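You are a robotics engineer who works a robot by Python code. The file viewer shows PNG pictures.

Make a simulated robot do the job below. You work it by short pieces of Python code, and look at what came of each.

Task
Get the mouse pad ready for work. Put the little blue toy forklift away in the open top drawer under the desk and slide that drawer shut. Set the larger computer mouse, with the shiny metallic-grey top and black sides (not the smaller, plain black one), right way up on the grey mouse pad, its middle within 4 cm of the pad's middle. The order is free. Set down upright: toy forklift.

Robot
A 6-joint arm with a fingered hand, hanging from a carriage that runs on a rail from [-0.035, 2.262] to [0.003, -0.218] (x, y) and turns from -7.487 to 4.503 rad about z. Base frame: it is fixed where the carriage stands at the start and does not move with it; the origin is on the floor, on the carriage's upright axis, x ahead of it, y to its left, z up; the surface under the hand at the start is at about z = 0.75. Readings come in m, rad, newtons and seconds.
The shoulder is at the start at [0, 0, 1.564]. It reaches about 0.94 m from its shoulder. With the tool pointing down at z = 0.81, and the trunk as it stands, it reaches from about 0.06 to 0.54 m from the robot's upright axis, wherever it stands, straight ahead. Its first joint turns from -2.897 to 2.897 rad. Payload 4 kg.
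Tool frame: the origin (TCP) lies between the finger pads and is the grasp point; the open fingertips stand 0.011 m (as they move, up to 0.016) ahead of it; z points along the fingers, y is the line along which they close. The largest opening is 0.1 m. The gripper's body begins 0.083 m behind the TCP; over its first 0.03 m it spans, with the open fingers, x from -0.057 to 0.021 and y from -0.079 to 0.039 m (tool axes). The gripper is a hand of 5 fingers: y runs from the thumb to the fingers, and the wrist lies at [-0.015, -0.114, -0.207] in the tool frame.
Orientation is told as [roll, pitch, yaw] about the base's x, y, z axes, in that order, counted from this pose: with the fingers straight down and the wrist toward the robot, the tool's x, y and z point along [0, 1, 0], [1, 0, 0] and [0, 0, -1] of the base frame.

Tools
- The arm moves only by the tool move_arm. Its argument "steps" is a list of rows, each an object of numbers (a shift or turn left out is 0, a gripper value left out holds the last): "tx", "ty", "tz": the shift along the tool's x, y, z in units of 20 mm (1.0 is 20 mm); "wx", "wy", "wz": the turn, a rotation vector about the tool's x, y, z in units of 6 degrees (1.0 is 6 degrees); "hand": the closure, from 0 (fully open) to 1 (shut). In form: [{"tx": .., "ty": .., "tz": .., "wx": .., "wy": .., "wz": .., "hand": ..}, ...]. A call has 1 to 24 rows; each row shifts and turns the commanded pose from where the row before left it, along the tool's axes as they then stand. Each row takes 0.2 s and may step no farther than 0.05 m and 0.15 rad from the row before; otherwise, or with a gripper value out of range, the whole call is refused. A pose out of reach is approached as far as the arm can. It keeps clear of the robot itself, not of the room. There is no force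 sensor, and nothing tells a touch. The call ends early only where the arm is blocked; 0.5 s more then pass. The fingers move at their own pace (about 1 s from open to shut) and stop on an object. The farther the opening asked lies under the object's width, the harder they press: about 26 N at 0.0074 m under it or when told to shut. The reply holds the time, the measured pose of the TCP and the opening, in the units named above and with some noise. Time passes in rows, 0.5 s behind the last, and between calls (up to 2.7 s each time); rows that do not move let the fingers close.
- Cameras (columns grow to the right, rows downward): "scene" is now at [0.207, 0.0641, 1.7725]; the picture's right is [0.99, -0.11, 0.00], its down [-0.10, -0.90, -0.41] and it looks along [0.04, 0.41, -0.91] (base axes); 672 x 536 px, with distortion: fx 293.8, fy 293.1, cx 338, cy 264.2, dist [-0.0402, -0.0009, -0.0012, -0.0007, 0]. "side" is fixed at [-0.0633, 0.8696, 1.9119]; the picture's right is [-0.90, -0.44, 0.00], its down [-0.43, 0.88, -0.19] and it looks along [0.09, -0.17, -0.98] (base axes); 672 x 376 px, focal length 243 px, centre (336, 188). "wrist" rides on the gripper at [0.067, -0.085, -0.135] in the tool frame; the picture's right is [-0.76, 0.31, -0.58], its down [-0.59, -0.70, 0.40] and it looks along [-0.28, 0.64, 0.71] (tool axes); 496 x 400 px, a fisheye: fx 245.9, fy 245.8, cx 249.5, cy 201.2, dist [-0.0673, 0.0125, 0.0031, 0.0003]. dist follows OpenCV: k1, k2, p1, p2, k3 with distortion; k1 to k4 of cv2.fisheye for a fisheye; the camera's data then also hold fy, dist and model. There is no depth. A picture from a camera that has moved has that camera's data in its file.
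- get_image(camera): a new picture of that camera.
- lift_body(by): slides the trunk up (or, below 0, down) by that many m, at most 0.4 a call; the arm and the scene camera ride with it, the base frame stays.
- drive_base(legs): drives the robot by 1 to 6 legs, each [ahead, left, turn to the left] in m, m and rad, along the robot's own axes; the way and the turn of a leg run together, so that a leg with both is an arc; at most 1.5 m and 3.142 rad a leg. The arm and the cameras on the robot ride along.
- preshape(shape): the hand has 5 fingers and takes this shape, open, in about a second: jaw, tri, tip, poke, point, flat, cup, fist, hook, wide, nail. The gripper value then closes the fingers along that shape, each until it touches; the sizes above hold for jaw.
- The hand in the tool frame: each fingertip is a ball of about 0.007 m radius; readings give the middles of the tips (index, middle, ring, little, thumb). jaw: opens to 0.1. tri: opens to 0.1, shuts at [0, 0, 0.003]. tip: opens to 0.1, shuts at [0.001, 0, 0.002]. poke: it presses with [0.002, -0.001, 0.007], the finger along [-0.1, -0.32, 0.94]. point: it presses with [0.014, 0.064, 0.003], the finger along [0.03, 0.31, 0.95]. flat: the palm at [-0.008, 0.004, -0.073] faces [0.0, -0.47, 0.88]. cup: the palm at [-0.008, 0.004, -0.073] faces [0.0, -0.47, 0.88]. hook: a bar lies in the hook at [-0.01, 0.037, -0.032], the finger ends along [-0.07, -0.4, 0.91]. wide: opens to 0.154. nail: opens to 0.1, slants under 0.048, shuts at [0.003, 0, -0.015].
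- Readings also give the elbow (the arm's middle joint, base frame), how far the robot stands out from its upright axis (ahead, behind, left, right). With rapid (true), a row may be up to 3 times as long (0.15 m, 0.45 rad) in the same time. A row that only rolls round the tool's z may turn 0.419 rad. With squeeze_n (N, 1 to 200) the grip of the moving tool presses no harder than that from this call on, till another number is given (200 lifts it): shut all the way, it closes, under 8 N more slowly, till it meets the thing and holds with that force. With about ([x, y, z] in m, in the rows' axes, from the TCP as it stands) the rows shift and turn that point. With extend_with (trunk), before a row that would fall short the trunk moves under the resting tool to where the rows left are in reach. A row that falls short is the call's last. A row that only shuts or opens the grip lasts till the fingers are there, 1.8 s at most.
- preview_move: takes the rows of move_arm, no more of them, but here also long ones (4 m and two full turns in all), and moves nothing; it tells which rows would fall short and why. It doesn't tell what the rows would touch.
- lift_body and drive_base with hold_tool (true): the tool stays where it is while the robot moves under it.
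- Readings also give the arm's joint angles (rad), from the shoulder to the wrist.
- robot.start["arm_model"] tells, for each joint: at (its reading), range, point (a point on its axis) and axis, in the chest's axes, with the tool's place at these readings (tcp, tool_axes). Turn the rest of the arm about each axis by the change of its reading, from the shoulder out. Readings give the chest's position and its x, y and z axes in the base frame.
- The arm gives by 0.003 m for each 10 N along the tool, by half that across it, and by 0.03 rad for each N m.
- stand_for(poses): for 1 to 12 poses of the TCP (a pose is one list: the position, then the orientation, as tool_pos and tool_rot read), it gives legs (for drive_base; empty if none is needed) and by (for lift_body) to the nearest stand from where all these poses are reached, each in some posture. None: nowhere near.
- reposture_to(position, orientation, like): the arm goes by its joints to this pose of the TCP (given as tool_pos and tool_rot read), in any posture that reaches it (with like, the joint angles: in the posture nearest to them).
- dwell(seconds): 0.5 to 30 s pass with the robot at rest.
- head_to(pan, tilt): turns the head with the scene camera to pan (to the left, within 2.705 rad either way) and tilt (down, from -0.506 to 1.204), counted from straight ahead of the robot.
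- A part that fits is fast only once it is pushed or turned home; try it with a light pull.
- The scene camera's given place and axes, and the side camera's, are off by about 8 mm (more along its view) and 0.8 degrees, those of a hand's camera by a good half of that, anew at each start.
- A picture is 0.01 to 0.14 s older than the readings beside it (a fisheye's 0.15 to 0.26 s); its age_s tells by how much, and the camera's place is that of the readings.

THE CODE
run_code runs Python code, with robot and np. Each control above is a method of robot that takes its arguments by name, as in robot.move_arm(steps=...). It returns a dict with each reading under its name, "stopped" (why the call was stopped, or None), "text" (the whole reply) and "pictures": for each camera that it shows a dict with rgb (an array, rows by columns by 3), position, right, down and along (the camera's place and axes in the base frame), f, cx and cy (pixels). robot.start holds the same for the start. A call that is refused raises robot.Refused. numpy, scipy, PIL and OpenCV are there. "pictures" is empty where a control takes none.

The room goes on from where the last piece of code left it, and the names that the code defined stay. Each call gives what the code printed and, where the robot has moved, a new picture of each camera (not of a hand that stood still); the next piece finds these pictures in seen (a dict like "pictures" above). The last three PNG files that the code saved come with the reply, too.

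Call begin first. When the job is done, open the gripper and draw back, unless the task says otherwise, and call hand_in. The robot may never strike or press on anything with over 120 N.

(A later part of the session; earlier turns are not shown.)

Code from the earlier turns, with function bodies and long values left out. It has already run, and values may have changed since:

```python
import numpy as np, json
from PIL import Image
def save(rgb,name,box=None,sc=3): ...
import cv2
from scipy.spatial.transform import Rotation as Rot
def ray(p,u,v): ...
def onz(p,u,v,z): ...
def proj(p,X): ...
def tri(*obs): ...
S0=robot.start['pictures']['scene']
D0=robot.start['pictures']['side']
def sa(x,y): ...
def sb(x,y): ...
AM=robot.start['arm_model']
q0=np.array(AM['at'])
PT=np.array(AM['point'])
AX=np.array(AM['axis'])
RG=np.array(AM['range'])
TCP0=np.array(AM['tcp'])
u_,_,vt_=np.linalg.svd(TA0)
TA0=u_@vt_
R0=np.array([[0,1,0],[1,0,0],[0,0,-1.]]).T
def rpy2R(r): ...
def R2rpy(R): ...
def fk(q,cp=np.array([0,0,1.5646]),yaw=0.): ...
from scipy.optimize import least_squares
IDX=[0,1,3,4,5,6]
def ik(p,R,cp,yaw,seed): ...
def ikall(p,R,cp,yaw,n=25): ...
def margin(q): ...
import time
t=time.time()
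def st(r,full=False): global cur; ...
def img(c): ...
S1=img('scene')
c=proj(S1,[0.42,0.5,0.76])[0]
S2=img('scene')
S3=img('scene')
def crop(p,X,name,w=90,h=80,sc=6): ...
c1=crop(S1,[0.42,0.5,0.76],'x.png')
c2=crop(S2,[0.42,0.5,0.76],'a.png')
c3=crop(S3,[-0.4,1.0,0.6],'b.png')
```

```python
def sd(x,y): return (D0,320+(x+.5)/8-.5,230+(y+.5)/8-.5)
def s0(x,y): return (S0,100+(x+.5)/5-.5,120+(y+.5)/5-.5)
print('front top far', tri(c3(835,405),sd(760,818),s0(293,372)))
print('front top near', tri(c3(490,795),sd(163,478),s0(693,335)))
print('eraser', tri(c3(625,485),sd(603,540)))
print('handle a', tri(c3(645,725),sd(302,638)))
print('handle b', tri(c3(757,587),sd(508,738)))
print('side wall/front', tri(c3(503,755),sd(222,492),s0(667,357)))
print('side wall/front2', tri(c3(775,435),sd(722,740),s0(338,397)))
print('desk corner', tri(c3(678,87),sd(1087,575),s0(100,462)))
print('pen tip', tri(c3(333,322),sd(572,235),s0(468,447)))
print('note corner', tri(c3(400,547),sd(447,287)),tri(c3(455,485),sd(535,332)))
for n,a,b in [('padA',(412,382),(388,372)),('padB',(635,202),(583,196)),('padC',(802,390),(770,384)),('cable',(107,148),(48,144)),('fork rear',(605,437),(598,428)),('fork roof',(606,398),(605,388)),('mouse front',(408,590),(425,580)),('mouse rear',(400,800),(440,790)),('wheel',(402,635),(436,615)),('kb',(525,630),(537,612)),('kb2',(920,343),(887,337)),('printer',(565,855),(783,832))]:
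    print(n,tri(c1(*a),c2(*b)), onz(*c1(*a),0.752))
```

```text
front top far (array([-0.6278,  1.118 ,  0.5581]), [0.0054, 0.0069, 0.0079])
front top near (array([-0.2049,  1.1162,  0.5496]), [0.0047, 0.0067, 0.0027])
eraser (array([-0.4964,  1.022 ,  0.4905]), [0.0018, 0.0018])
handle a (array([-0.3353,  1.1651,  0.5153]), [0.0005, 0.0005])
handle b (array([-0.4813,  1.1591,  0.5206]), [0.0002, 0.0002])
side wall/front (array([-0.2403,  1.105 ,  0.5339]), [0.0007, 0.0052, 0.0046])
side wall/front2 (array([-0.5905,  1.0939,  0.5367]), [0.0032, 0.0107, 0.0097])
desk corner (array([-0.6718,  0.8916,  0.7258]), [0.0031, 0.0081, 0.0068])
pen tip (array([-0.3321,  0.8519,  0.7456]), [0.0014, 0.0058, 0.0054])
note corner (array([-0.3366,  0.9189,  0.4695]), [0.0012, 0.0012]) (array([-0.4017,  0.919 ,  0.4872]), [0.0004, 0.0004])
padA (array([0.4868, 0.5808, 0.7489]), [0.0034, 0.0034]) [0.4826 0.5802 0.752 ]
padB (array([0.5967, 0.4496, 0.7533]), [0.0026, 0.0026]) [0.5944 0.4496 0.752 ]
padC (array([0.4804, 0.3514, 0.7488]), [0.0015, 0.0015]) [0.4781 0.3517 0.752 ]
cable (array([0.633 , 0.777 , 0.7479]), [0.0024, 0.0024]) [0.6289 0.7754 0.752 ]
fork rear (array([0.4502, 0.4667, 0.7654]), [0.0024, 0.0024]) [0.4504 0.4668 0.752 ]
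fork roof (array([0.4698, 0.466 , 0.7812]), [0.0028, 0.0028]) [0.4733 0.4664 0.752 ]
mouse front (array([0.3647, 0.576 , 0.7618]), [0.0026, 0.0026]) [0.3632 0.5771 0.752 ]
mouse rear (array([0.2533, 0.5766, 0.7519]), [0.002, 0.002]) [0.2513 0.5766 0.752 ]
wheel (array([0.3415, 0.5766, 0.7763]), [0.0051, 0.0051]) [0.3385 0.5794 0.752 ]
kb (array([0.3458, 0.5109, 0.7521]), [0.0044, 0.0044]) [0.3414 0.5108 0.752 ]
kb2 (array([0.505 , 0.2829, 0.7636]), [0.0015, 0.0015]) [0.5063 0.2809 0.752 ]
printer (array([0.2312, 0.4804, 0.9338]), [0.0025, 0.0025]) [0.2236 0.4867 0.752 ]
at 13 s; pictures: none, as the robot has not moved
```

```python
AXN=np.array([a/np.linalg.norm(a) if np.linalg.norm(a)>0 else a for a in AX])
def rotm(a,t):
    K=np.array([[0,-a[2],a[1]],[a[2],0,-a[0]],[-a[1],a[0],0]]);return np.eye(3)+np.sin(t)*K+(1-np.cos(t))*K@K
def fkJ(q,cp,yaw):
    R=rotm([0,0,1],yaw);t=np.array(cp,float);pts=[];axs=[]
    for i in range(7):
        pts.append(R@PT[i]+t);axs.append(R@AXN[i])
        if i==2: continue
        Ri=rotm(AXN[i],q[i]-q0[i]);t=t+R@(PT[i]-Ri@PT[i]);R=R@Ri
    P=R@TCP0+t;pts=np.array(pts);axs=np.array(axs)
    J=np.r_[np.cross(axs,P-pts).T,0.3*axs.T][:,IDX]
    return P,R@TA0,pts,J
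def fk(q,cp=(0,0,1.5646),yaw=0.): return fkJ(q,cp,yaw)[:3]
def ik(p,R,cp,yaw,seed,it=50):
    q=np.array(seed,float)
    for k in range(it):
        P,RR,_,J=fkJ(q,cp,yaw)
        e=np.r_[p-P,0.3*cv2.Rodrigues(R@RR.T)[0][:,0]]
        n=np.linalg.norm(e)
        if n<1e-4: break
        dq=J.T@np.linalg.solve(J@J.T+(1e-5+0.05*n*n)*np.eye(6),e)
        m=np.abs(dq).max()
        if m>0.5: dq*=0.5/m
        q[IDX]+=dq;q=np.clip(q,RG[:,0],RG[:,1])
    return q,n
seedF=np.array([0.3,0.4,0,0.9,0.7,-0.6,0.5])
t=time.time()
R=rpy2R([0,0,-np.pi/2])
for cy in (0.8,0.9,1.0):
  for cz in (1.5,1.4,1.3):
    print('--',cy,cz)
    for name,p in [('mouse',[0.32,0.576,0.77]),('mouseUp',[0.32,0.576,0.9]),('pad',[0.47,0.465,0.77]),('padUp',[0.47,0.465,0.9])]:
        q,e=ik(np.array(p),R,[-0.012,cy,cz],0,seedF)
        print(name,round(e,3),q.round(2),round(margin(q),2),fk(q,[-0.012,cy,cz])[2][3].round(2))
print(time.time()-t)
```

```text
-- 0.8 1.5
mouse 0.0 [ 0.14  0.11  0.    1.02  0.96 -0.76  0.61] 0.5 [0.07 0.79 1.14]
mouseUp 0.022 [ 0.1   0.09  0.    1.52  1.47 -0.93 -0.07] 0.0 [0.06 0.79 1.13]
pad 0.056 [ 0.36  0.76  0.    0.03  0.6  -0.44  0.85] 0.0 [0.25 0.7  1.26]
padUp 0.0 [ 0.31  0.59  0.    0.74  1.   -0.82  0.34] 0.47 [0.21 0.73 1.21]
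-- 0.8 1.4
mouse 0.0 [ 0.1   0.07  0.    1.43  1.38 -0.91  0.11] 0.09 [0.05 0.79 1.03]
mouseUp 0.212 [ 0.03  0.2   0.    1.82  1.47 -0.82 -0.65] 0.0 [0.1  0.8  1.04]
pad 0.0 [ 0.32  0.63  0.    0.57  0.88 -0.74  0.49] 0.54 [0.22 0.72 1.12]
padUp 0.0 [ 0.29  0.62  0.    1.05  1.4  -0.95 -0.16] 0.06 [0.22 0.73 1.12]
-- 0.8 1.3
mouse 0.157 [ 0.06  0.16  0.    1.73  1.47 -0.88 -0.5 ] 0.0 [0.08 0.79 0.94]
mouseUp 0.392 [-0.2   0.36  0.    2.23  1.47 -0.33 -1.04] 0.0 [0.15 0.83 0.97]
pad 0.0 [ 0.3   0.59  0.    0.98  1.28 -0.93 -0.01] 0.19 [0.22 0.73 1.01]
padUp 0.123 [ 0.27  0.76  0.    1.19  1.47 -0.93 -0.64] 0.0 [0.26 0.72 1.06]
-- 0.9 1.5
mouse 0.0 [ 0.44  0.22  0.    0.89  0.75 -0.65  0.52] 0.72 [0.09 0.85 1.15]
mouseUp 0.0 [ 0.39  0.16  0.    1.43  1.2  -0.93 -0.03] 0.26 [0.08 0.86 1.14]
pad 0.085 [ 0.54  0.8   0.    0.03  0.5  -0.39  0.73] 0.0 [0.24 0.75 1.27]
padUp 0.002 [ 0.51  0.83  0.    0.29  0.7  -0.63  0.49] 0.26 [0.25 0.75 1.28]
-- 0.9 1.4
mouse 0.0 [ 0.4   0.15  0.    1.34  1.07 -0.89  0.12] 0.39 [0.07 0.86 1.04]
mouseUp 0.096 [ 0.36  0.28  0.    1.68  1.47 -0.96 -0.65] 0.0 [0.12 0.85 1.05]
pad 0.018 [ 0.51  0.66  0.    0.58  0.72 -0.74  0.44] 0.55 [0.21 0.77 1.13]
padUp 0.0 [ 0.48  0.73  0.    0.82  1.07 -0.92  0.02] 0.39 [0.23 0.77 1.15]
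-- 0.9 1.3
mouse 0.035 [ 0.38  0.23  0.    1.61  1.47 -0.98 -0.45] 0.0 [0.1  0.86 0.95]
mouseUp 0.275 [ 0.27  0.45  0.    1.91  1.47 -0.75 -1.15] 0.0 [0.18 0.85 0.98]
pad 0.0 [ 0.49  0.73  0.    0.73  0.96 -0.87  0.16] 0.51 [0.23 0.77 1.05]
padUp 0.0 [ 0.46  0.84  0.    0.98  1.45 -1.   -0.42] 0.02 [0.26 0.77 1.08]
-- 1.0 1.5
mouse 0.0 [ 0.68  0.47  0.    0.51  0.55 -0.46  0.51] 0.47 [0.14 0.87 1.19]
mouseUp 0.0 [ 0.64  0.29  0.    1.24  0.9  -0.9   0.05] 0.57 [0.1  0.92 1.16]
pad 0.125 [ 0.7   0.85  0.    0.03  0.41 -0.35  0.62] 0.0 [0.22 0.81 1.28]
padUp 0.062 [ 0.67  0.96  0.    0.11  0.51 -0.54  0.51] 0.07 [0.24 0.8  1.32]
-- 1.0 1.4
mouse 0.0 [ 0.65  0.29  0.    1.14  0.8  -0.84  0.16] 0.67 [0.1  0.91 1.06]
mouseUp 0.0 [ 0.6   0.38  0.    1.48  1.37 -1.04 -0.47] 0.1 [0.13 0.9  1.07]
pad 0.072 [ 0.68  0.96  0.    0.03  0.47 -0.48  0.56] 0.0 [0.24 0.8  1.22]
padUp 0.007 [ 0.66  1.12  0.    0.04  0.61 -0.62  0.41] 0.0 [0.26 0.78 1.27]
-- 1.0 1.3
mouse 0.0 [ 0.61  0.34  0.    1.42  1.21 -1.01 -0.29] 0.26 [0.12 0.91 0.96]
mouseUp 0.159 [ 0.57  0.57  0.    1.61  1.47 -1.   -1.08] 0.0 [0.18 0.88 1.01]
pad 0.028 [ 0.66  1.05  0.    0.1   0.59 -0.62  0.43] 0.07 [0.26 0.79 1.15]
padUp 0.0 [ 0.63  1.    0.    0.63  1.   -0.95 -0.07] 0.47 [0.26 0.8  1.13]
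0.7642254829406738
at 13 s; pictures: none, as the robot has not moved
```

```python
def chest():
    ax=np.array(cur['chest axes']);return np.array(cur['chest position']),np.arctan2(ax[0][1],ax[0][0])
cp,yw=chest()
p=np.array([0.40,1.10,0.99]);R=rpy2R([0,0,-np.pi/2])
q,e=ik(p,R,cp,yw,seedF);print(q,e,margin(q))
try:
    r=st(robot.reposture_to(position=p.tolist(),orientation=[0,0,-np.pi/2],like=q.tolist()),True)
except robot.Refused as ex: print('refused',ex)
```

```text
[ 0.132   0.3439  0.      1.2559  1.4661 -0.9281 -0.0477] 0.006677030018206852 0.0
refused it found no way there; nothing moved
at 13 s; pictures: scene, wrist, side
```

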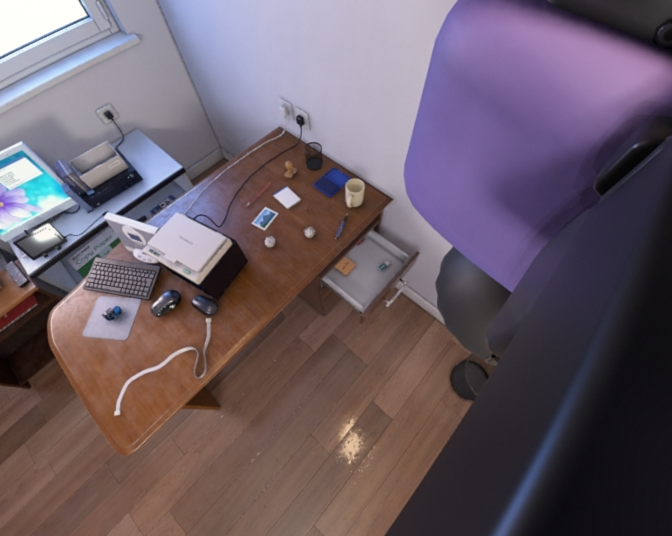

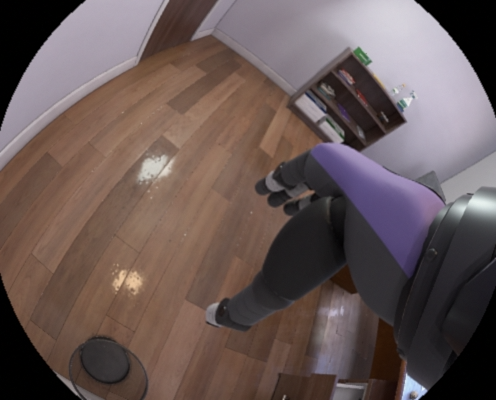

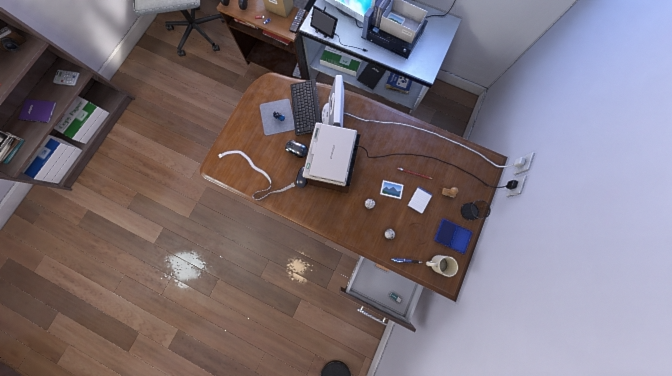

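```python
def goq(q):
    cp,yw=chest();P,R,_=fk(np.array(q,float),cp,yw)
    return st(robot.reposture_to(position=P.tolist(),orientation=R2rpy(R).tolist(),like=list(map(float,q))))
hops=[[0.7,-0.8,0,1.2,-0.4,0.5,-0.9],[0.5,-0.3,0,1.4,0.3,-0.4,-0.4],[0.3,0.3,0,1.25,1.1,-0.88,0.1]]
qp=np.array(cur['joint angles'])
for h in hops:
    for a in np.linspace(0,1,4)[1:]:
        P,R,pts=fk(qp+(np.array(h)-qp)*a,cp,yw);print(P.round(3),pts[3].round(2),pts[5].round(2),R2rpy(R).round(2))
    qp=np.array(h)
try:
    for h in hops: goq(h)
except robot.Refused as ex: print('refused',ex)
```

```text
[-0.128  1.67   0.85 ] [-0.22  1.57  1.34] [-0.26  1.67  1.05] [-0.13 -0.08  0.06]
[-0.048  1.54   0.807] [-0.22  1.53  1.31] [-0.2   1.57  0.99] [-0.26 -0.17  0.09]
[0.052 1.415 0.807] [-0.2   1.5   1.28] [-0.12  1.46  0.97] [-0.39 -0.26  0.1 ]
[0.103 1.305 0.775] [-0.17  1.45  1.24] [-0.03  1.37  0.96] [-0.41 -0.11  0.03]
[0.159 1.201 0.782] [-0.13  1.41  1.22] [0.06 1.29 0.97] [-0.42 -0.02 -0.17]
[0.217 1.123 0.819] [-0.09  1.38  1.2 ] [0.14 1.23 1.02] [-0.39  0.01 -0.44]
[0.277 1.063 0.86 ] [-0.02  1.34  1.19] [0.22 1.19 1.06] [-0.32 -0.04 -0.77]
[0.341 1.034 0.913] [0.05 1.32 1.2 ] [0.3  1.16 1.11] [-0.17 -0.08 -1.12]
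[0.408 1.035 0.975] [0.12 1.3  1.22] [0.37 1.15 1.18] [ 0.04 -0.03 -1.47]
stopped: None | t 14.7 pos [0.0528, 1.4148, 0.8056] rot [-0.384, -0.263, 0.108] w 0.0995 
   q [0.698, -0.799, 0.0, 1.201, -0.403, 0.497, -0.901] base [-0.0214, 1.3396, 0.01] chest [-0.02, 1.3431, 1.5638] head [-2.398, 1.101]
stopped: None | t 16.6 pos [0.2177, 1.1234, 0.8184] rot [-0.387, 0.011, -0.443] w 0.0995 
   q [0.497, -0.3, 0.0, 1.401, 0.3, -0.401, -0.396] base [-0.0214, 1.3396, 0.01] chest [-0.02, 1.3431, 1.5638] head [-2.398, 1.101]
stopped: None | t 19.0 pos [0.4083, 1.0344, 0.9753] rot [0.045, -0.032, -1.471] w 0.0995 
   q [0.298, 0.302, 0.0, 1.248, 1.101, -0.881, 0.103] base [-0.0214, 1.3396, 0.01] chest [-0.02, 1.3431, 1.5638] head [-2.398, 1.101]
at 19 s; pictures: scene, wrist, side
```

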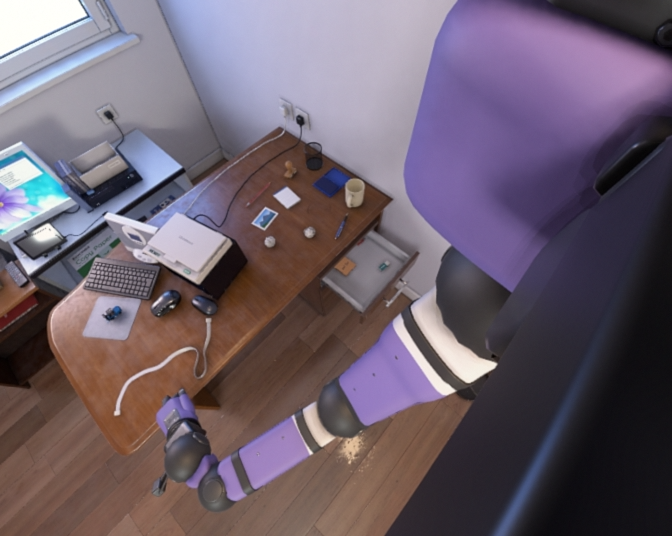

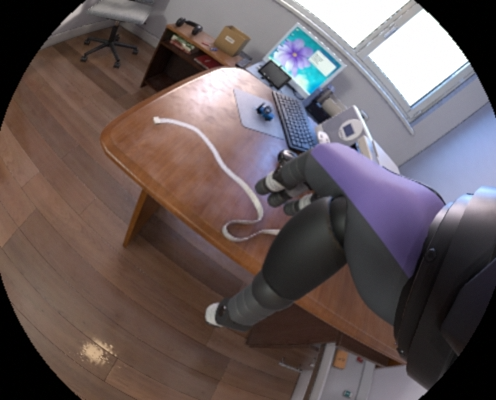

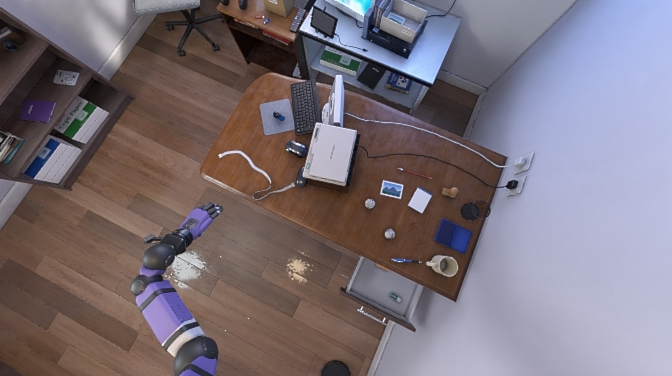

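```python
def pose():
    return np.array(cur['tool_pos'],float),rpy2R(cur['tool_rot'])
def rows_to(p0,Ra,p1,Rb,step=0.025,astep=0.1,hand=None,ease=True):
    rv=Rot.from_matrix(Ra.T@Rb).as_rotvec()
    n=max(1,int(np.ceil(max(np.linalg.norm(p1-p0)/step,np.linalg.norm(rv)/astep))))
    rows=[];R=Ra.copy()
    for i in range(n):
        d=R.T@((p1-p0)/n)/0.02;w=rv/n/np.radians(6)
        row=dict(tx=float(d[0]),ty=float(d[1]),tz=float(d[2]),wx=float(w[0]),wy=float(w[1]),wz=float(w[2]))
        if hand is not None: row['hand']=float(hand)
        rows.append(row);R=R@Rot.from_rotvec(rv/n).as_matrix()
    return rows
def check(p1,Rb,n=8):
    p0,Ra=pose();cp,yw=chest();q=np.array(cur['joint angles'],float);rv=Rot.from_matrix(Ra.T@Rb).as_rotvec();worst=0;mm=9
    for a in np.linspace(0,1,n+1)[1:]:
        q,e=ik(p0+(p1-p0)*a,Ra@Rot.from_rotvec(rv*a).as_matrix(),cp,yw,q);worst=max(worst,e);mm=min(mm,margin(q))
    return worst,mm,q
def move(p=None,rpy=None,R=None,d=None,step=0.025,astep=0.1,hand=None,force=False,**kw):
    p0,Ra=pose()
    p1=p0.copy() if p is None else np.array(p,float)
    if d is not None: p1=p1+np.array(d)
    Rb=R if R is not None else (Ra if rpy is None else rpy2R(rpy))
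    w,mm,q=check(p1,Rb)
    if w>0.002 and not force: raise RuntimeError(f'not reachable {w} {mm} {q}')
    rows=rows_to(p0,Ra,p1,Rb,step,astep,hand)
    for i in range(0,len(rows),24):
        r=robot.move_arm(steps=rows[i:i+24],**kw)
        st(r)
        if r['stopped']: print(r['text']);raise RuntimeError('stopped')
    return r
for th in (-2.6,-2.8,-3.0):
  for cy in (1.35,1.45):
    for cz in (1.2,1.1):
        out=[]
        for z in (0.5,0.62):
            q,e=ik(np.array([-0.36,1.01,z]),rpy2R([0,0,th]),[-0.022,cy,cz],-1.9,seedF)
            out.append((round(e,3),q.round(2).tolist(),round(margin(q),2)))
        print(th,cy,cz,out)
```

```text
-2.6 1.35 1.2 [(np.float64(0.0), [0.36, 0.07, 0.0, 1.23, 0.25, -0.66, 0.12], np.float64(1.19)), (np.float64(0.0), [0.33, 0.01, 0.0, 1.67, 0.44, -1.03, -0.08], np.float64(0.9))]
-2.6 1.35 1.1 [(np.float64(0.0), [0.34, 0.01, 0.0, 1.61, 0.39, -0.97, -0.03], np.float64(0.96)), (np.float64(0.0), [0.22, 0.13, 0.0, 1.89, 1.12, -1.26, -0.71], np.float64(0.35))]
-2.6 1.45 1.2 [(np.float64(0.0), [0.2, 0.33, 0.0, 0.86, 0.35, -0.58, 0.21], np.float64(0.82)), (np.float64(0.0), [0.17, 0.24, 0.0, 1.38, 0.57, -0.97, -0.04], np.float64(0.9))]
-2.6 1.45 1.1 [(np.float64(0.0), [0.18, 0.24, 0.0, 1.32, 0.51, -0.91, 0.01], np.float64(0.95)), (np.float64(0.0), [0.11, 0.33, 0.0, 1.6, 1.06, -1.18, -0.53], np.float64(0.41))]
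-2.8 1.35 1.2 [(np.float64(0.0), [0.26, 0.1, 0.0, 1.18, 0.48, -0.68, 0.22], np.float64(0.99)), (np.float64(0.0), [0.21, 0.06, 0.0, 1.61, 0.8, -1.0, -0.13], np.float64(0.67))]
-2.8 1.35 1.1 [(np.float64(0.0), [0.22, 0.06, 0.0, 1.56, 0.72, -0.96, -0.05], np.float64(0.75)), (np.float64(0.006), [0.15, 0.22, 0.0, 1.81, 1.47, -1.14, -0.83], np.float64(0.0))]
-2.8 1.45 1.2 [(np.float64(0.0), [0.13, 0.4, 0.0, 0.75, 0.52, -0.58, 0.35], np.float64(0.71)), (np.float64(0.0), [0.09, 0.3, 0.0, 1.29, 0.84, -0.94, -0.03], np.float64(0.63))]
-2.8 1.45 1.1 [(np.float64(0.0), [0.1, 0.3, 0.0, 1.23, 0.77, -0.9, 0.05], np.float64(0.7)), (np.float64(0.0), [0.05, 0.41, 0.0, 1.5, 1.33, -1.09, -0.56], np.float64(0.14))]
-3.0 1.35 1.2 [(np.float64(0.0), [0.18, 0.16, 0.0, 1.09, 0.68, -0.7, 0.33], np.float64(0.79)), (np.float64(0.0), [0.12, 0.14, 0.0, 1.52, 1.09, -0.97, -0.14], np.float64(0.38))]
-3.0 1.35 1.1 [(np.float64(0.0), [0.13, 0.13, 0.0, 1.47, 1.0, -0.94, -0.04], np.float64(0.47)), (np.float64(0.076), [0.09, 0.29, 0.0, 1.73, 1.47, -1.03, -0.8], np.float64(0.0))]
-3.0 1.45 1.2 [(np.float64(0.0), [0.08, 0.51, 0.0, 0.54, 0.66, -0.57, 0.53], np.float64(0.51)), (np.float64(0.0), [0.03, 0.39, 0.0, 1.16, 1.04, -0.92, 0.03], np.float64(0.42))]
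-3.0 1.45 1.1 [(np.float64(0.0), [0.04, 0.38, 0.0, 1.1, 0.97, -0.88, 0.12], np.float64(0.5)), (np.float64(0.013), [0.01, 0.49, 0.0, 1.38, 1.47, -1.01, -0.5], np.float64(0.0))]
at 19 s; pictures: none, as the robot has not moved
```

```python
def drive_to(y,head):
    bx,by,bh=cur['robot x, y, heading'];cp,yw=chest()
    dy=y-cp[1];dx=-0.0153*dy
    a=np.cos(yw)*dx+np.sin(yw)*dy;l=-np.sin(yw)*dx+np.cos(yw)*dy
    legs=[]
    if abs(dy)>0.003: legs.append([float(a),float(l),0.])
    dh=head-yw
    if abs(dh)>0.01: legs.append([0.,0.,float(dh)])
    r=st(robot.drive_base(legs=legs))
    if r['stopped']: print(r['text']);raise RuntimeError('stopped')
    return r
drive_to(1.52,-1.8)
st(robot.head_to(pan=-0.3,tilt=1.2))
move(p=[-0.34,1.17,0.93],rpy=[0,0,-2.6])
```

```text
stopped: None | t 24.7 pos [-0.4214, 1.1753, 0.9746] rot [0.046, -0.032, 3.009] w 0.0995 
   q [0.298, 0.3, 0.0, 1.251, 1.101, -0.881, 0.099] base [-0.0246, 1.5243, -1.796] chest [-0.0229, 1.52, 1.5633] head [-2.398, 1.101]
stopped: None | t 27.1 pos [-0.4211, 1.1749, 0.9746] rot [0.046, -0.032, 3.011] w 0.0995 
   q [0.298, 0.3, 0.0, 1.251, 1.101, -0.881, 0.099] base [-0.0246, 1.5243, -1.796] chest [-0.0229, 1.52, 1.5633] head [-0.3, 1.201]
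stopped: None | t 29.0 pos [-0.3402, 1.1692, 0.9308] rot [-0.002, -0.001, -2.605] w 0.0995 
   q [0.365, 0.007, 0.0, 1.508, 0.417, -0.874, 0.035] base [-0.0246, 1.5243, -1.796] chest [-0.0229, 1.5199, 1.5633] head [-0.3, 1.201]
at 29 s; pictures: scene, wrist, side
```

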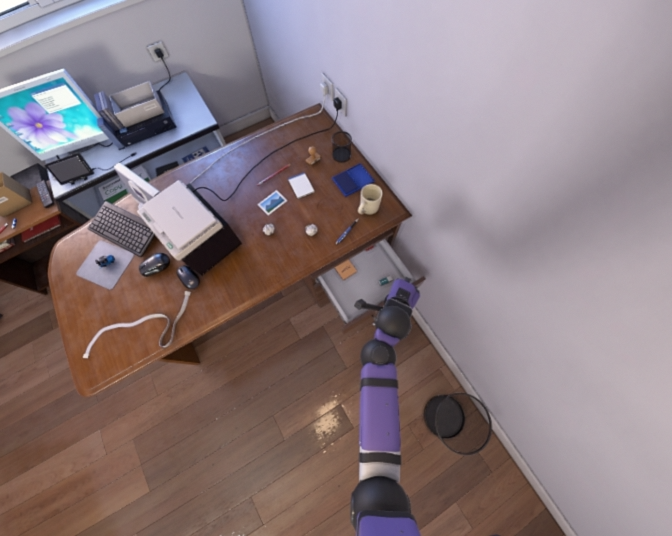

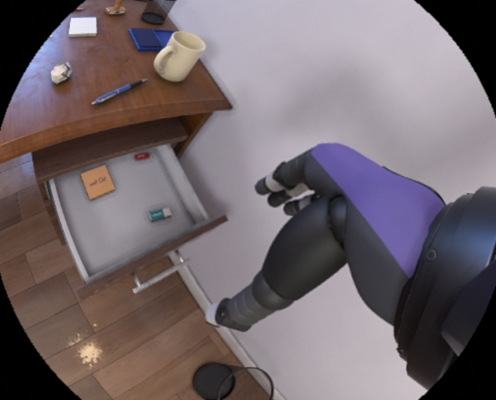

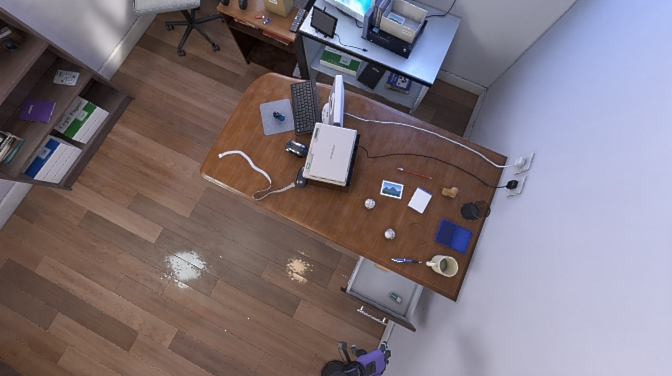

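```python
WA=img('wrist');SA=img('scene')
st(robot.lift_body(by=-0.28))
WB=img('wrist');SB=img('scene')
move(p=[-0.22,1.22,0.65])
WC=img('wrist')
move(p=[-0.42,1.17,0.65],rpy=[0,0,-2.3])
WD=img('wrist')
save(WB['rgb'],'a.png',None,2.5);save(WC['rgb'],'b.png',None,2.5);save(WD['rgb'],'c.png',None,2.5)
```

```text
stopped: None | t 32.8 pos [-0.3397, 1.1675, 0.6505] rot [-0.001, 0.001, -2.606] w 0.0995 
   q [0.365, 0.007, 0.0, 1.503, 0.415, -0.871, 0.04] base [-0.0246, 1.5243, -1.796] chest [-0.0233, 1.5204, 1.2839] head [-0.3, 1.201]
stopped: None | t 34.5 pos [-0.2201, 1.2217, 0.6498] rot [-0.001, 0.0, -2.606] w 0.0995 
   q [0.002, -0.257, 0.0, 1.754, 0.745, -0.871, 0.084] base [-0.0246, 1.5243, -1.796] chest [-0.0234, 1.5204, 1.2839] head [-0.3, 1.201]
stopped: None | t 36.7 pos [-0.419, 1.1703, 0.6487] rot [-0.001, 0.002, -2.29] w 0.0995 
   q [0.731, 0.164, 0.0, 1.312, -0.208, -0.834, -0.033] base [-0.0246, 1.5243, -1.796] chest [-0.0233, 1.5205, 1.2839] head [-0.3, 1.201]
at 37 s; pictures: scene, wrist, side, a.png, b.png, c.png
```

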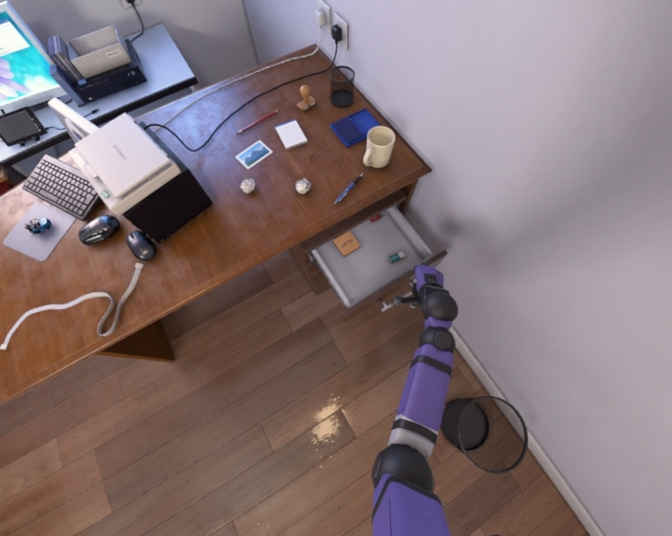

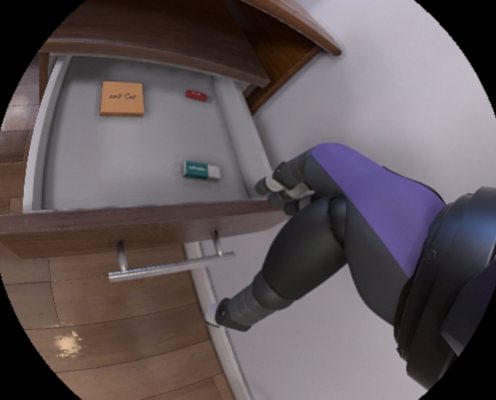

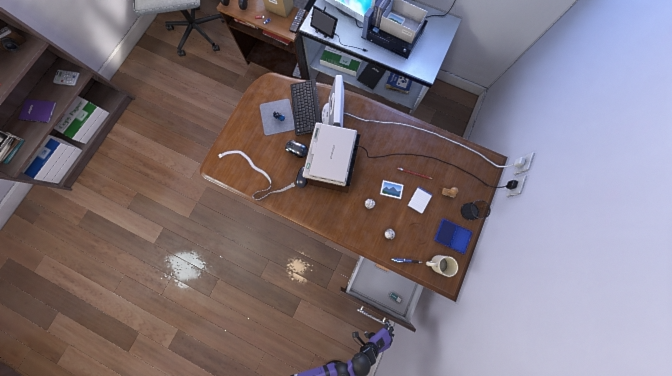

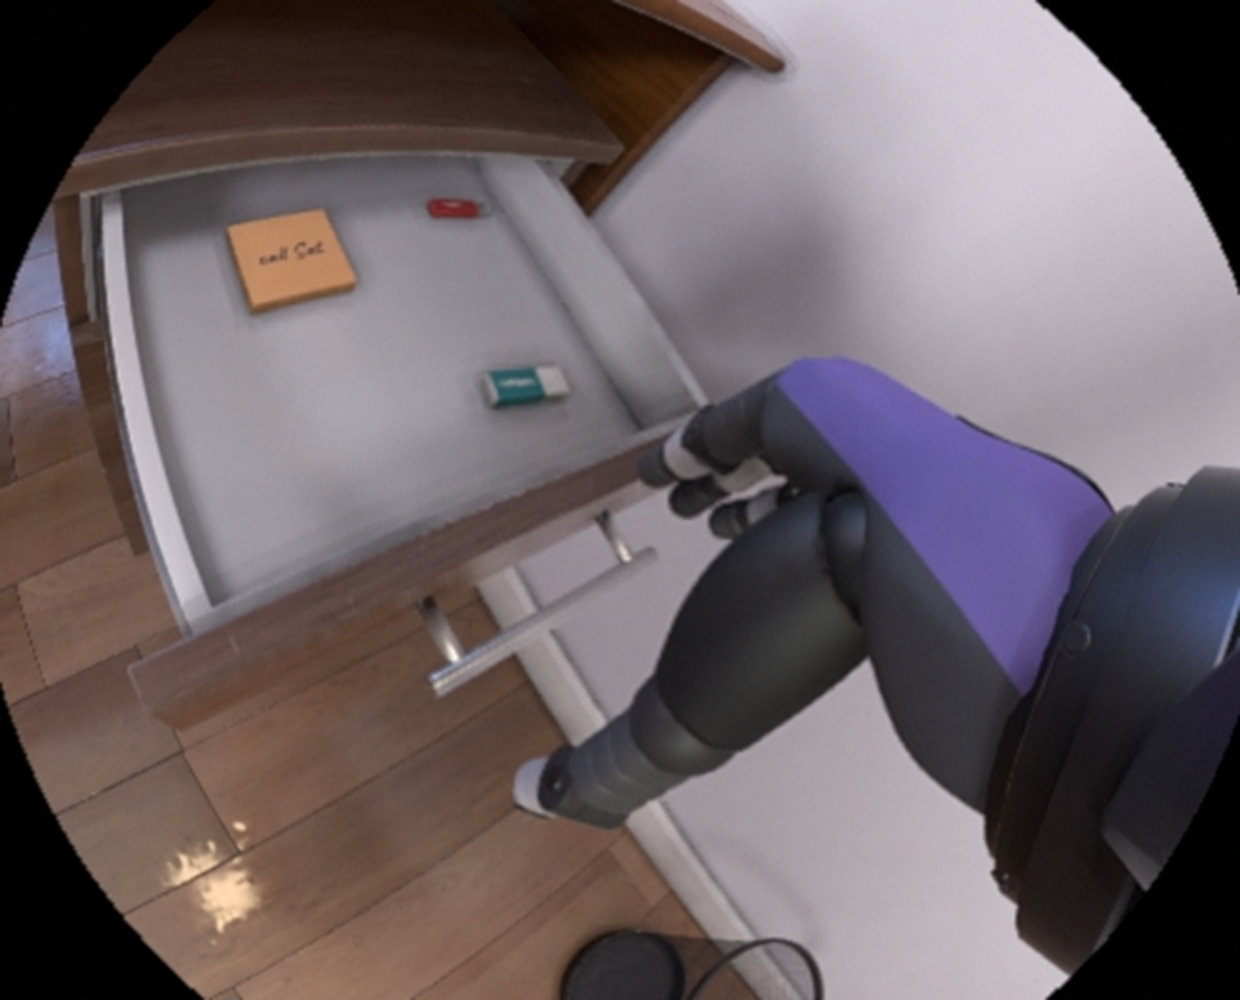

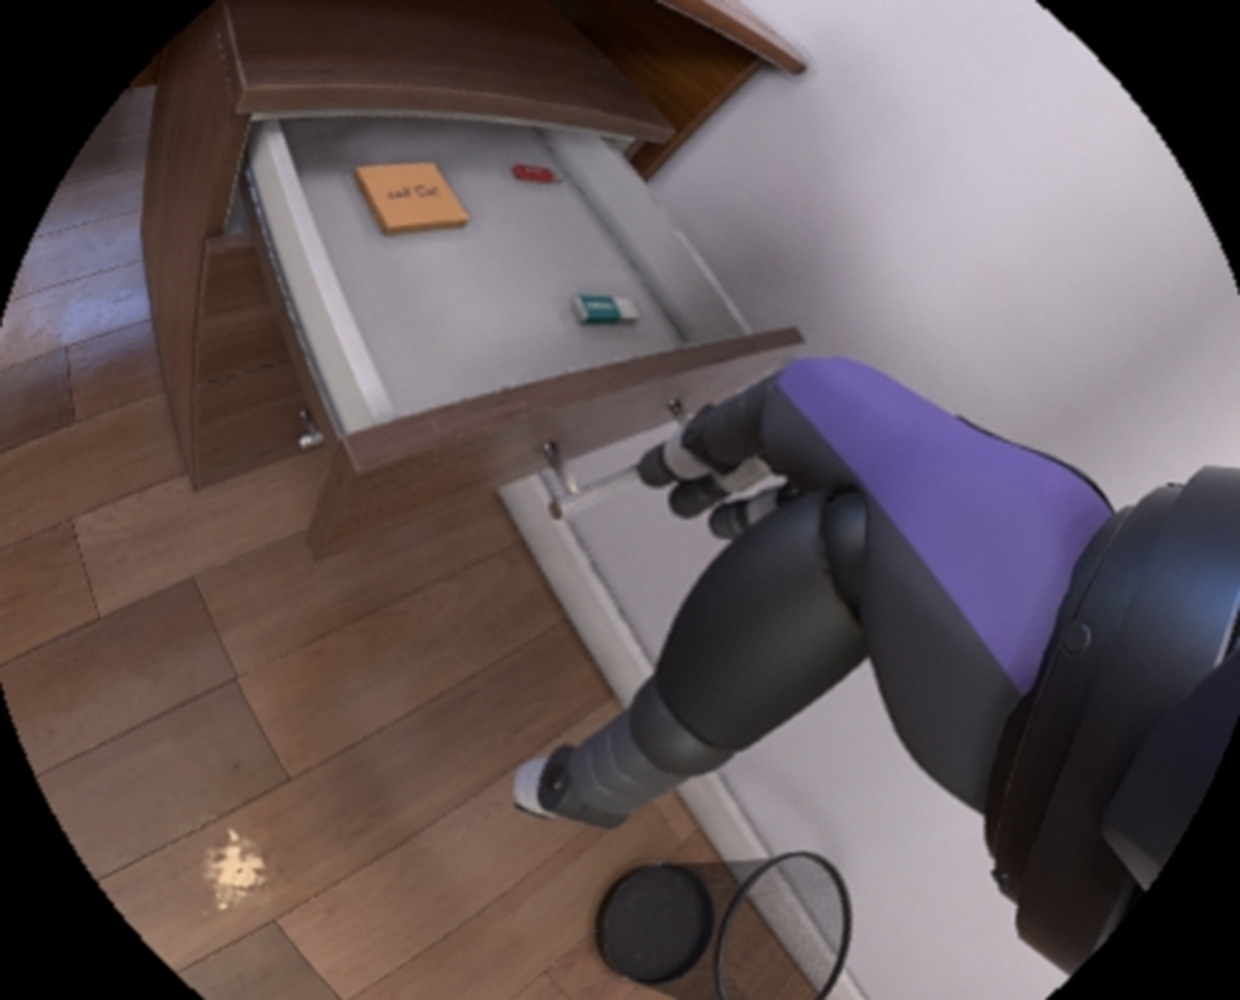

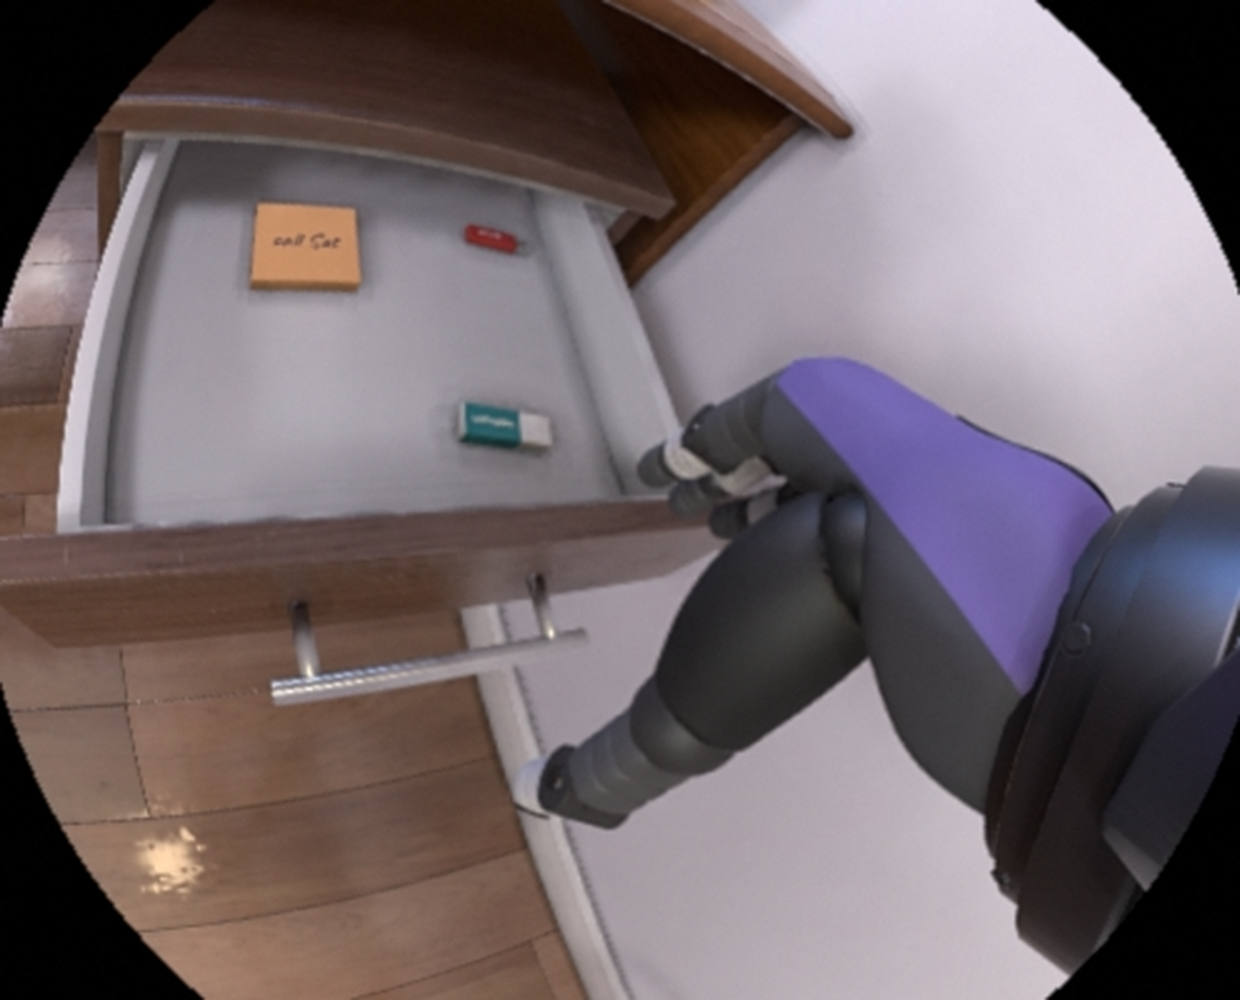

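```python
def w25(p,x,y): return (p,(x+.5)/2.5-.5,(y+.5)/2.5-.5)
obsD={'noteTL':[(WB,227,226),(WC,355,166),(WD,257,203)],'noteTR':[(WB,323,209),(WC,435,163),(WD,357,207)],
'noteBR':[(WB,356,280),(WC,467,219),(WD,361,283)],'noteBL':[(WB,252,305),(WC,385,229),(WD,250,282)],'noteBLlow':[(WB,254,313),(WC,386,235),(WD,251,290)],
'eraser':[(WB,517,383),(WC,598,305),(WD,493,422)],'red':[(WB,452,205),(WC,533,171),(WD,490,235)],'pedtop':[(WB,624,147),(WC,673,129),(WD,675,203)],
'post1':[(WB,425,603),(WC,549,448),(WD,298,607)],'post2':[(WB,602,517),(WC,675,404),(WD,535,580)],'hend1':[(WB,436,686),(WC,556,511),(WD,274,692)],'hend2':[(WB,654,556),(WD,586,637)],
'frontIn':[(WB,128,667),(WC,342,438)],'frontOut':[(WB,141,700),(WC,358,473)],'deskc':[(WB,783,66),(WC,805,68),(WD,853,131)],
'lowerfront':[(WB,135,553),(WC,193,489)],'lowerfrontTop':[(WB,72,324),(WC,207,240)]}
for k,v in obsD.items(): print(k,*tri(*[w25(*o) for o in v]))
P,R=pose()
tips=np.array(cur['fingertips'])
uv=proj(WD,P+tips@R.T);print(uv*2.5)
print('cam in tool',R.T@(WD['position']-P),R.T@WD['right'],R.T@WD['down'],R.T@WD['along'])
from PIL import ImageDraw
def overlay(p,Xs,name,box=None,sc=3,rad=None,lines=None):
    im=Image.fromarray(np.asarray(p['rgb']).astype(np.uint8))
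    box=box or (0,0,im.width,im.height)
    im=im.crop(box);im=im.resize((int(im.width*sc),int(im.height*sc)),Image.LANCZOS);d=ImageDraw.Draw(im)
    T=lambda uv:[((u-box[0]+.5)*sc-.5,(v-box[1]+.5)*sc-.5) for u,v in uv]
    if Xs is not None and len(Xs):
      for X,(x,y) in zip(Xs,T(proj(p,Xs))):
        rr=3 if rad is None else rad/np.linalg.norm(X-p['position'])*p['f']*sc
        d.ellipse([x-rr,y-rr,x+rr,y+rr],outline=(0,255,0))
    for L in lines or []:
        L=np.array(L,float);pts=np.concatenate([np.linspace(L[i],L[i+1],12) for i in range(len(L)-1)])
        d.line(T(proj(p,pts)),fill=(255,255,0))
    im.save(name)
overlay(WD,P+tips@R.T,'a.png',(180,130,340,350),5,0.007)
```

```text
noteTL [-0.3237  0.8413  0.4946] [0.0017, 0.0009, 0.0013]
noteTR [-0.4     0.8394  0.497 ] [0.0011, 0.0018, 0.0029]
noteBR [-0.4064  0.9089  0.49  ] [0.001, 0.0011, 0.0016]
noteBL [-0.3287  0.9142  0.4893] [0.0014, 0.0012, 0.0012]
noteBLlow [-0.3302  0.9171  0.485 ] [0.0012, 0.0009, 0.0011]
eraser [-0.4874  1.0146  0.491 ] [0.002, 0.001, 0.002]
red [-0.513   0.8426  0.4948] [0.0013, 0.0019, 0.0025]
pedtop [-0.6155  0.8682  0.5952] [0.0025, 0.0021, 0.0024]
post1 [-0.352   1.124   0.5062] [0.0011, 0.0006, 0.0016]
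post2 [-0.48    1.1225  0.5093] [0.002, 0.0006, 0.0026]
hend1 [-0.3342  1.1617  0.506 ] [0.0019, 0.001, 0.0017]
hend2 [-0.4983  1.1583  0.5143] [0.0029, 0.0029]
frontIn [-0.2057  1.1077  0.5635] [0.0, 0.0]
frontOut [-0.2063  1.1217  0.5617] [0.0024, 0.0024]
deskc [-0.6475  0.9028  0.7373] [0.0015, 0.0015, 0.0026]
lowerfront [-0.2022  0.8414 -0.0319] [0.0025, 0.0025]
lowerfrontTop [-0.204   0.8469  0.4381] [0.0011, 0.0011]
[[653.7324 474.48  ]
 [685.2467 507.7223]
 [727.5761 528.2054]
 [799.8309 538.7774]
 [538.4425 804.5801]]
cam in tool [ 0.0665 -0.0854 -0.1357] [-0.7569  0.3059 -0.5775] [-0.5883 -0.7038  0.3983] [-0.2845  0.6411  0.7127]
at 37 s; pictures: a.png
```

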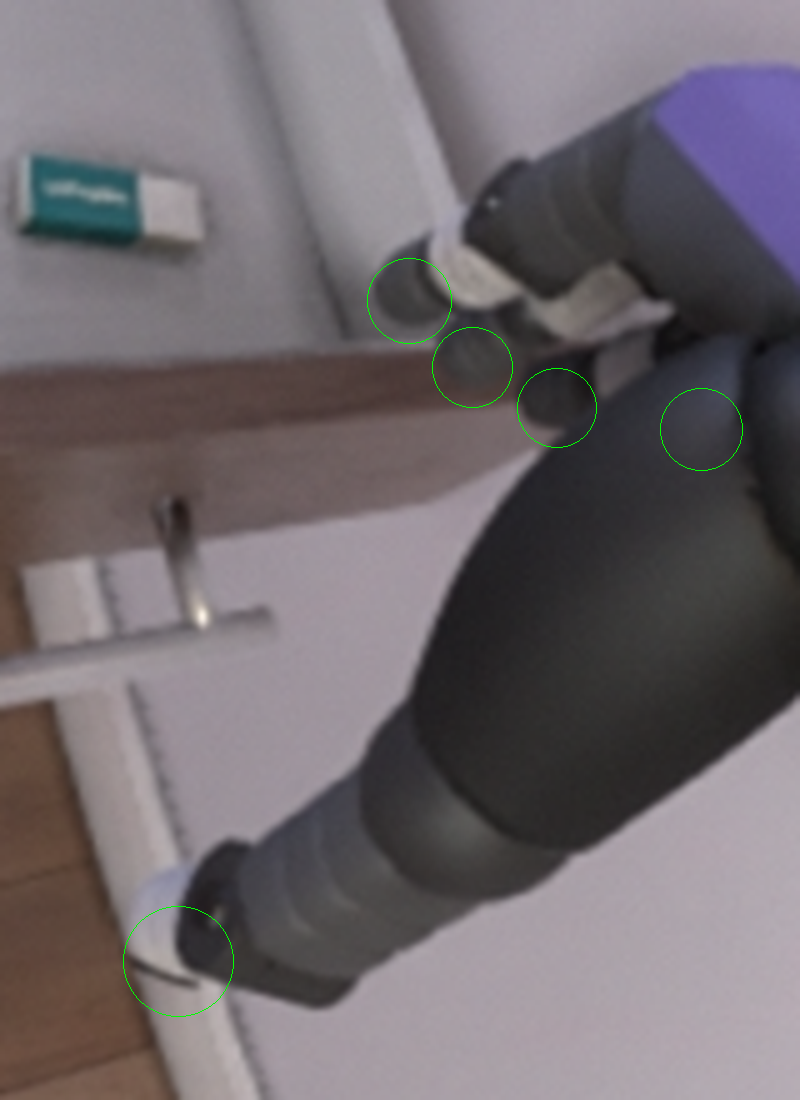

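```python
move(p=[-0.42,1.10,0.66],rpy=[0,0,-1.6])
WE=img('wrist')
move(p=[-0.33,1.10,0.66],rpy=[0,0,-2.9])
WF=img('wrist')
save(WE['rgb'],'a.png',None,2.5);save(WF['rgb'],'b.png',None,2.5);save(WA['rgb'],'c.png',None,2.5)
```

```text
stopped: None | t 38.6 pos [-0.4208, 1.0989, 0.66] rot [-0.001, -0.006, -1.603] w 0.0995 
   q [0.812, 0.543, 0.0, 0.747, -0.764, -0.74, -0.321] base [-0.0246, 1.5243, -1.796] chest [-0.0234, 1.5205, 1.2839] head [-0.3, 1.201]
stopped: None | t 41.8 pos [-0.3294, 1.0999, 0.6609] rot [-0.007, 0.001, -2.906] w 0.0995 
   q [0.115, 0.262, 0.0, 1.204, 0.897, -0.864, 0.127] base [-0.0246, 1.5243, -1.796] chest [-0.0233, 1.5205, 1.2839] head [-0.3, 1.201]
at 42 s; pictures: scene, wrist, side, a.png, b.png, c.png
```

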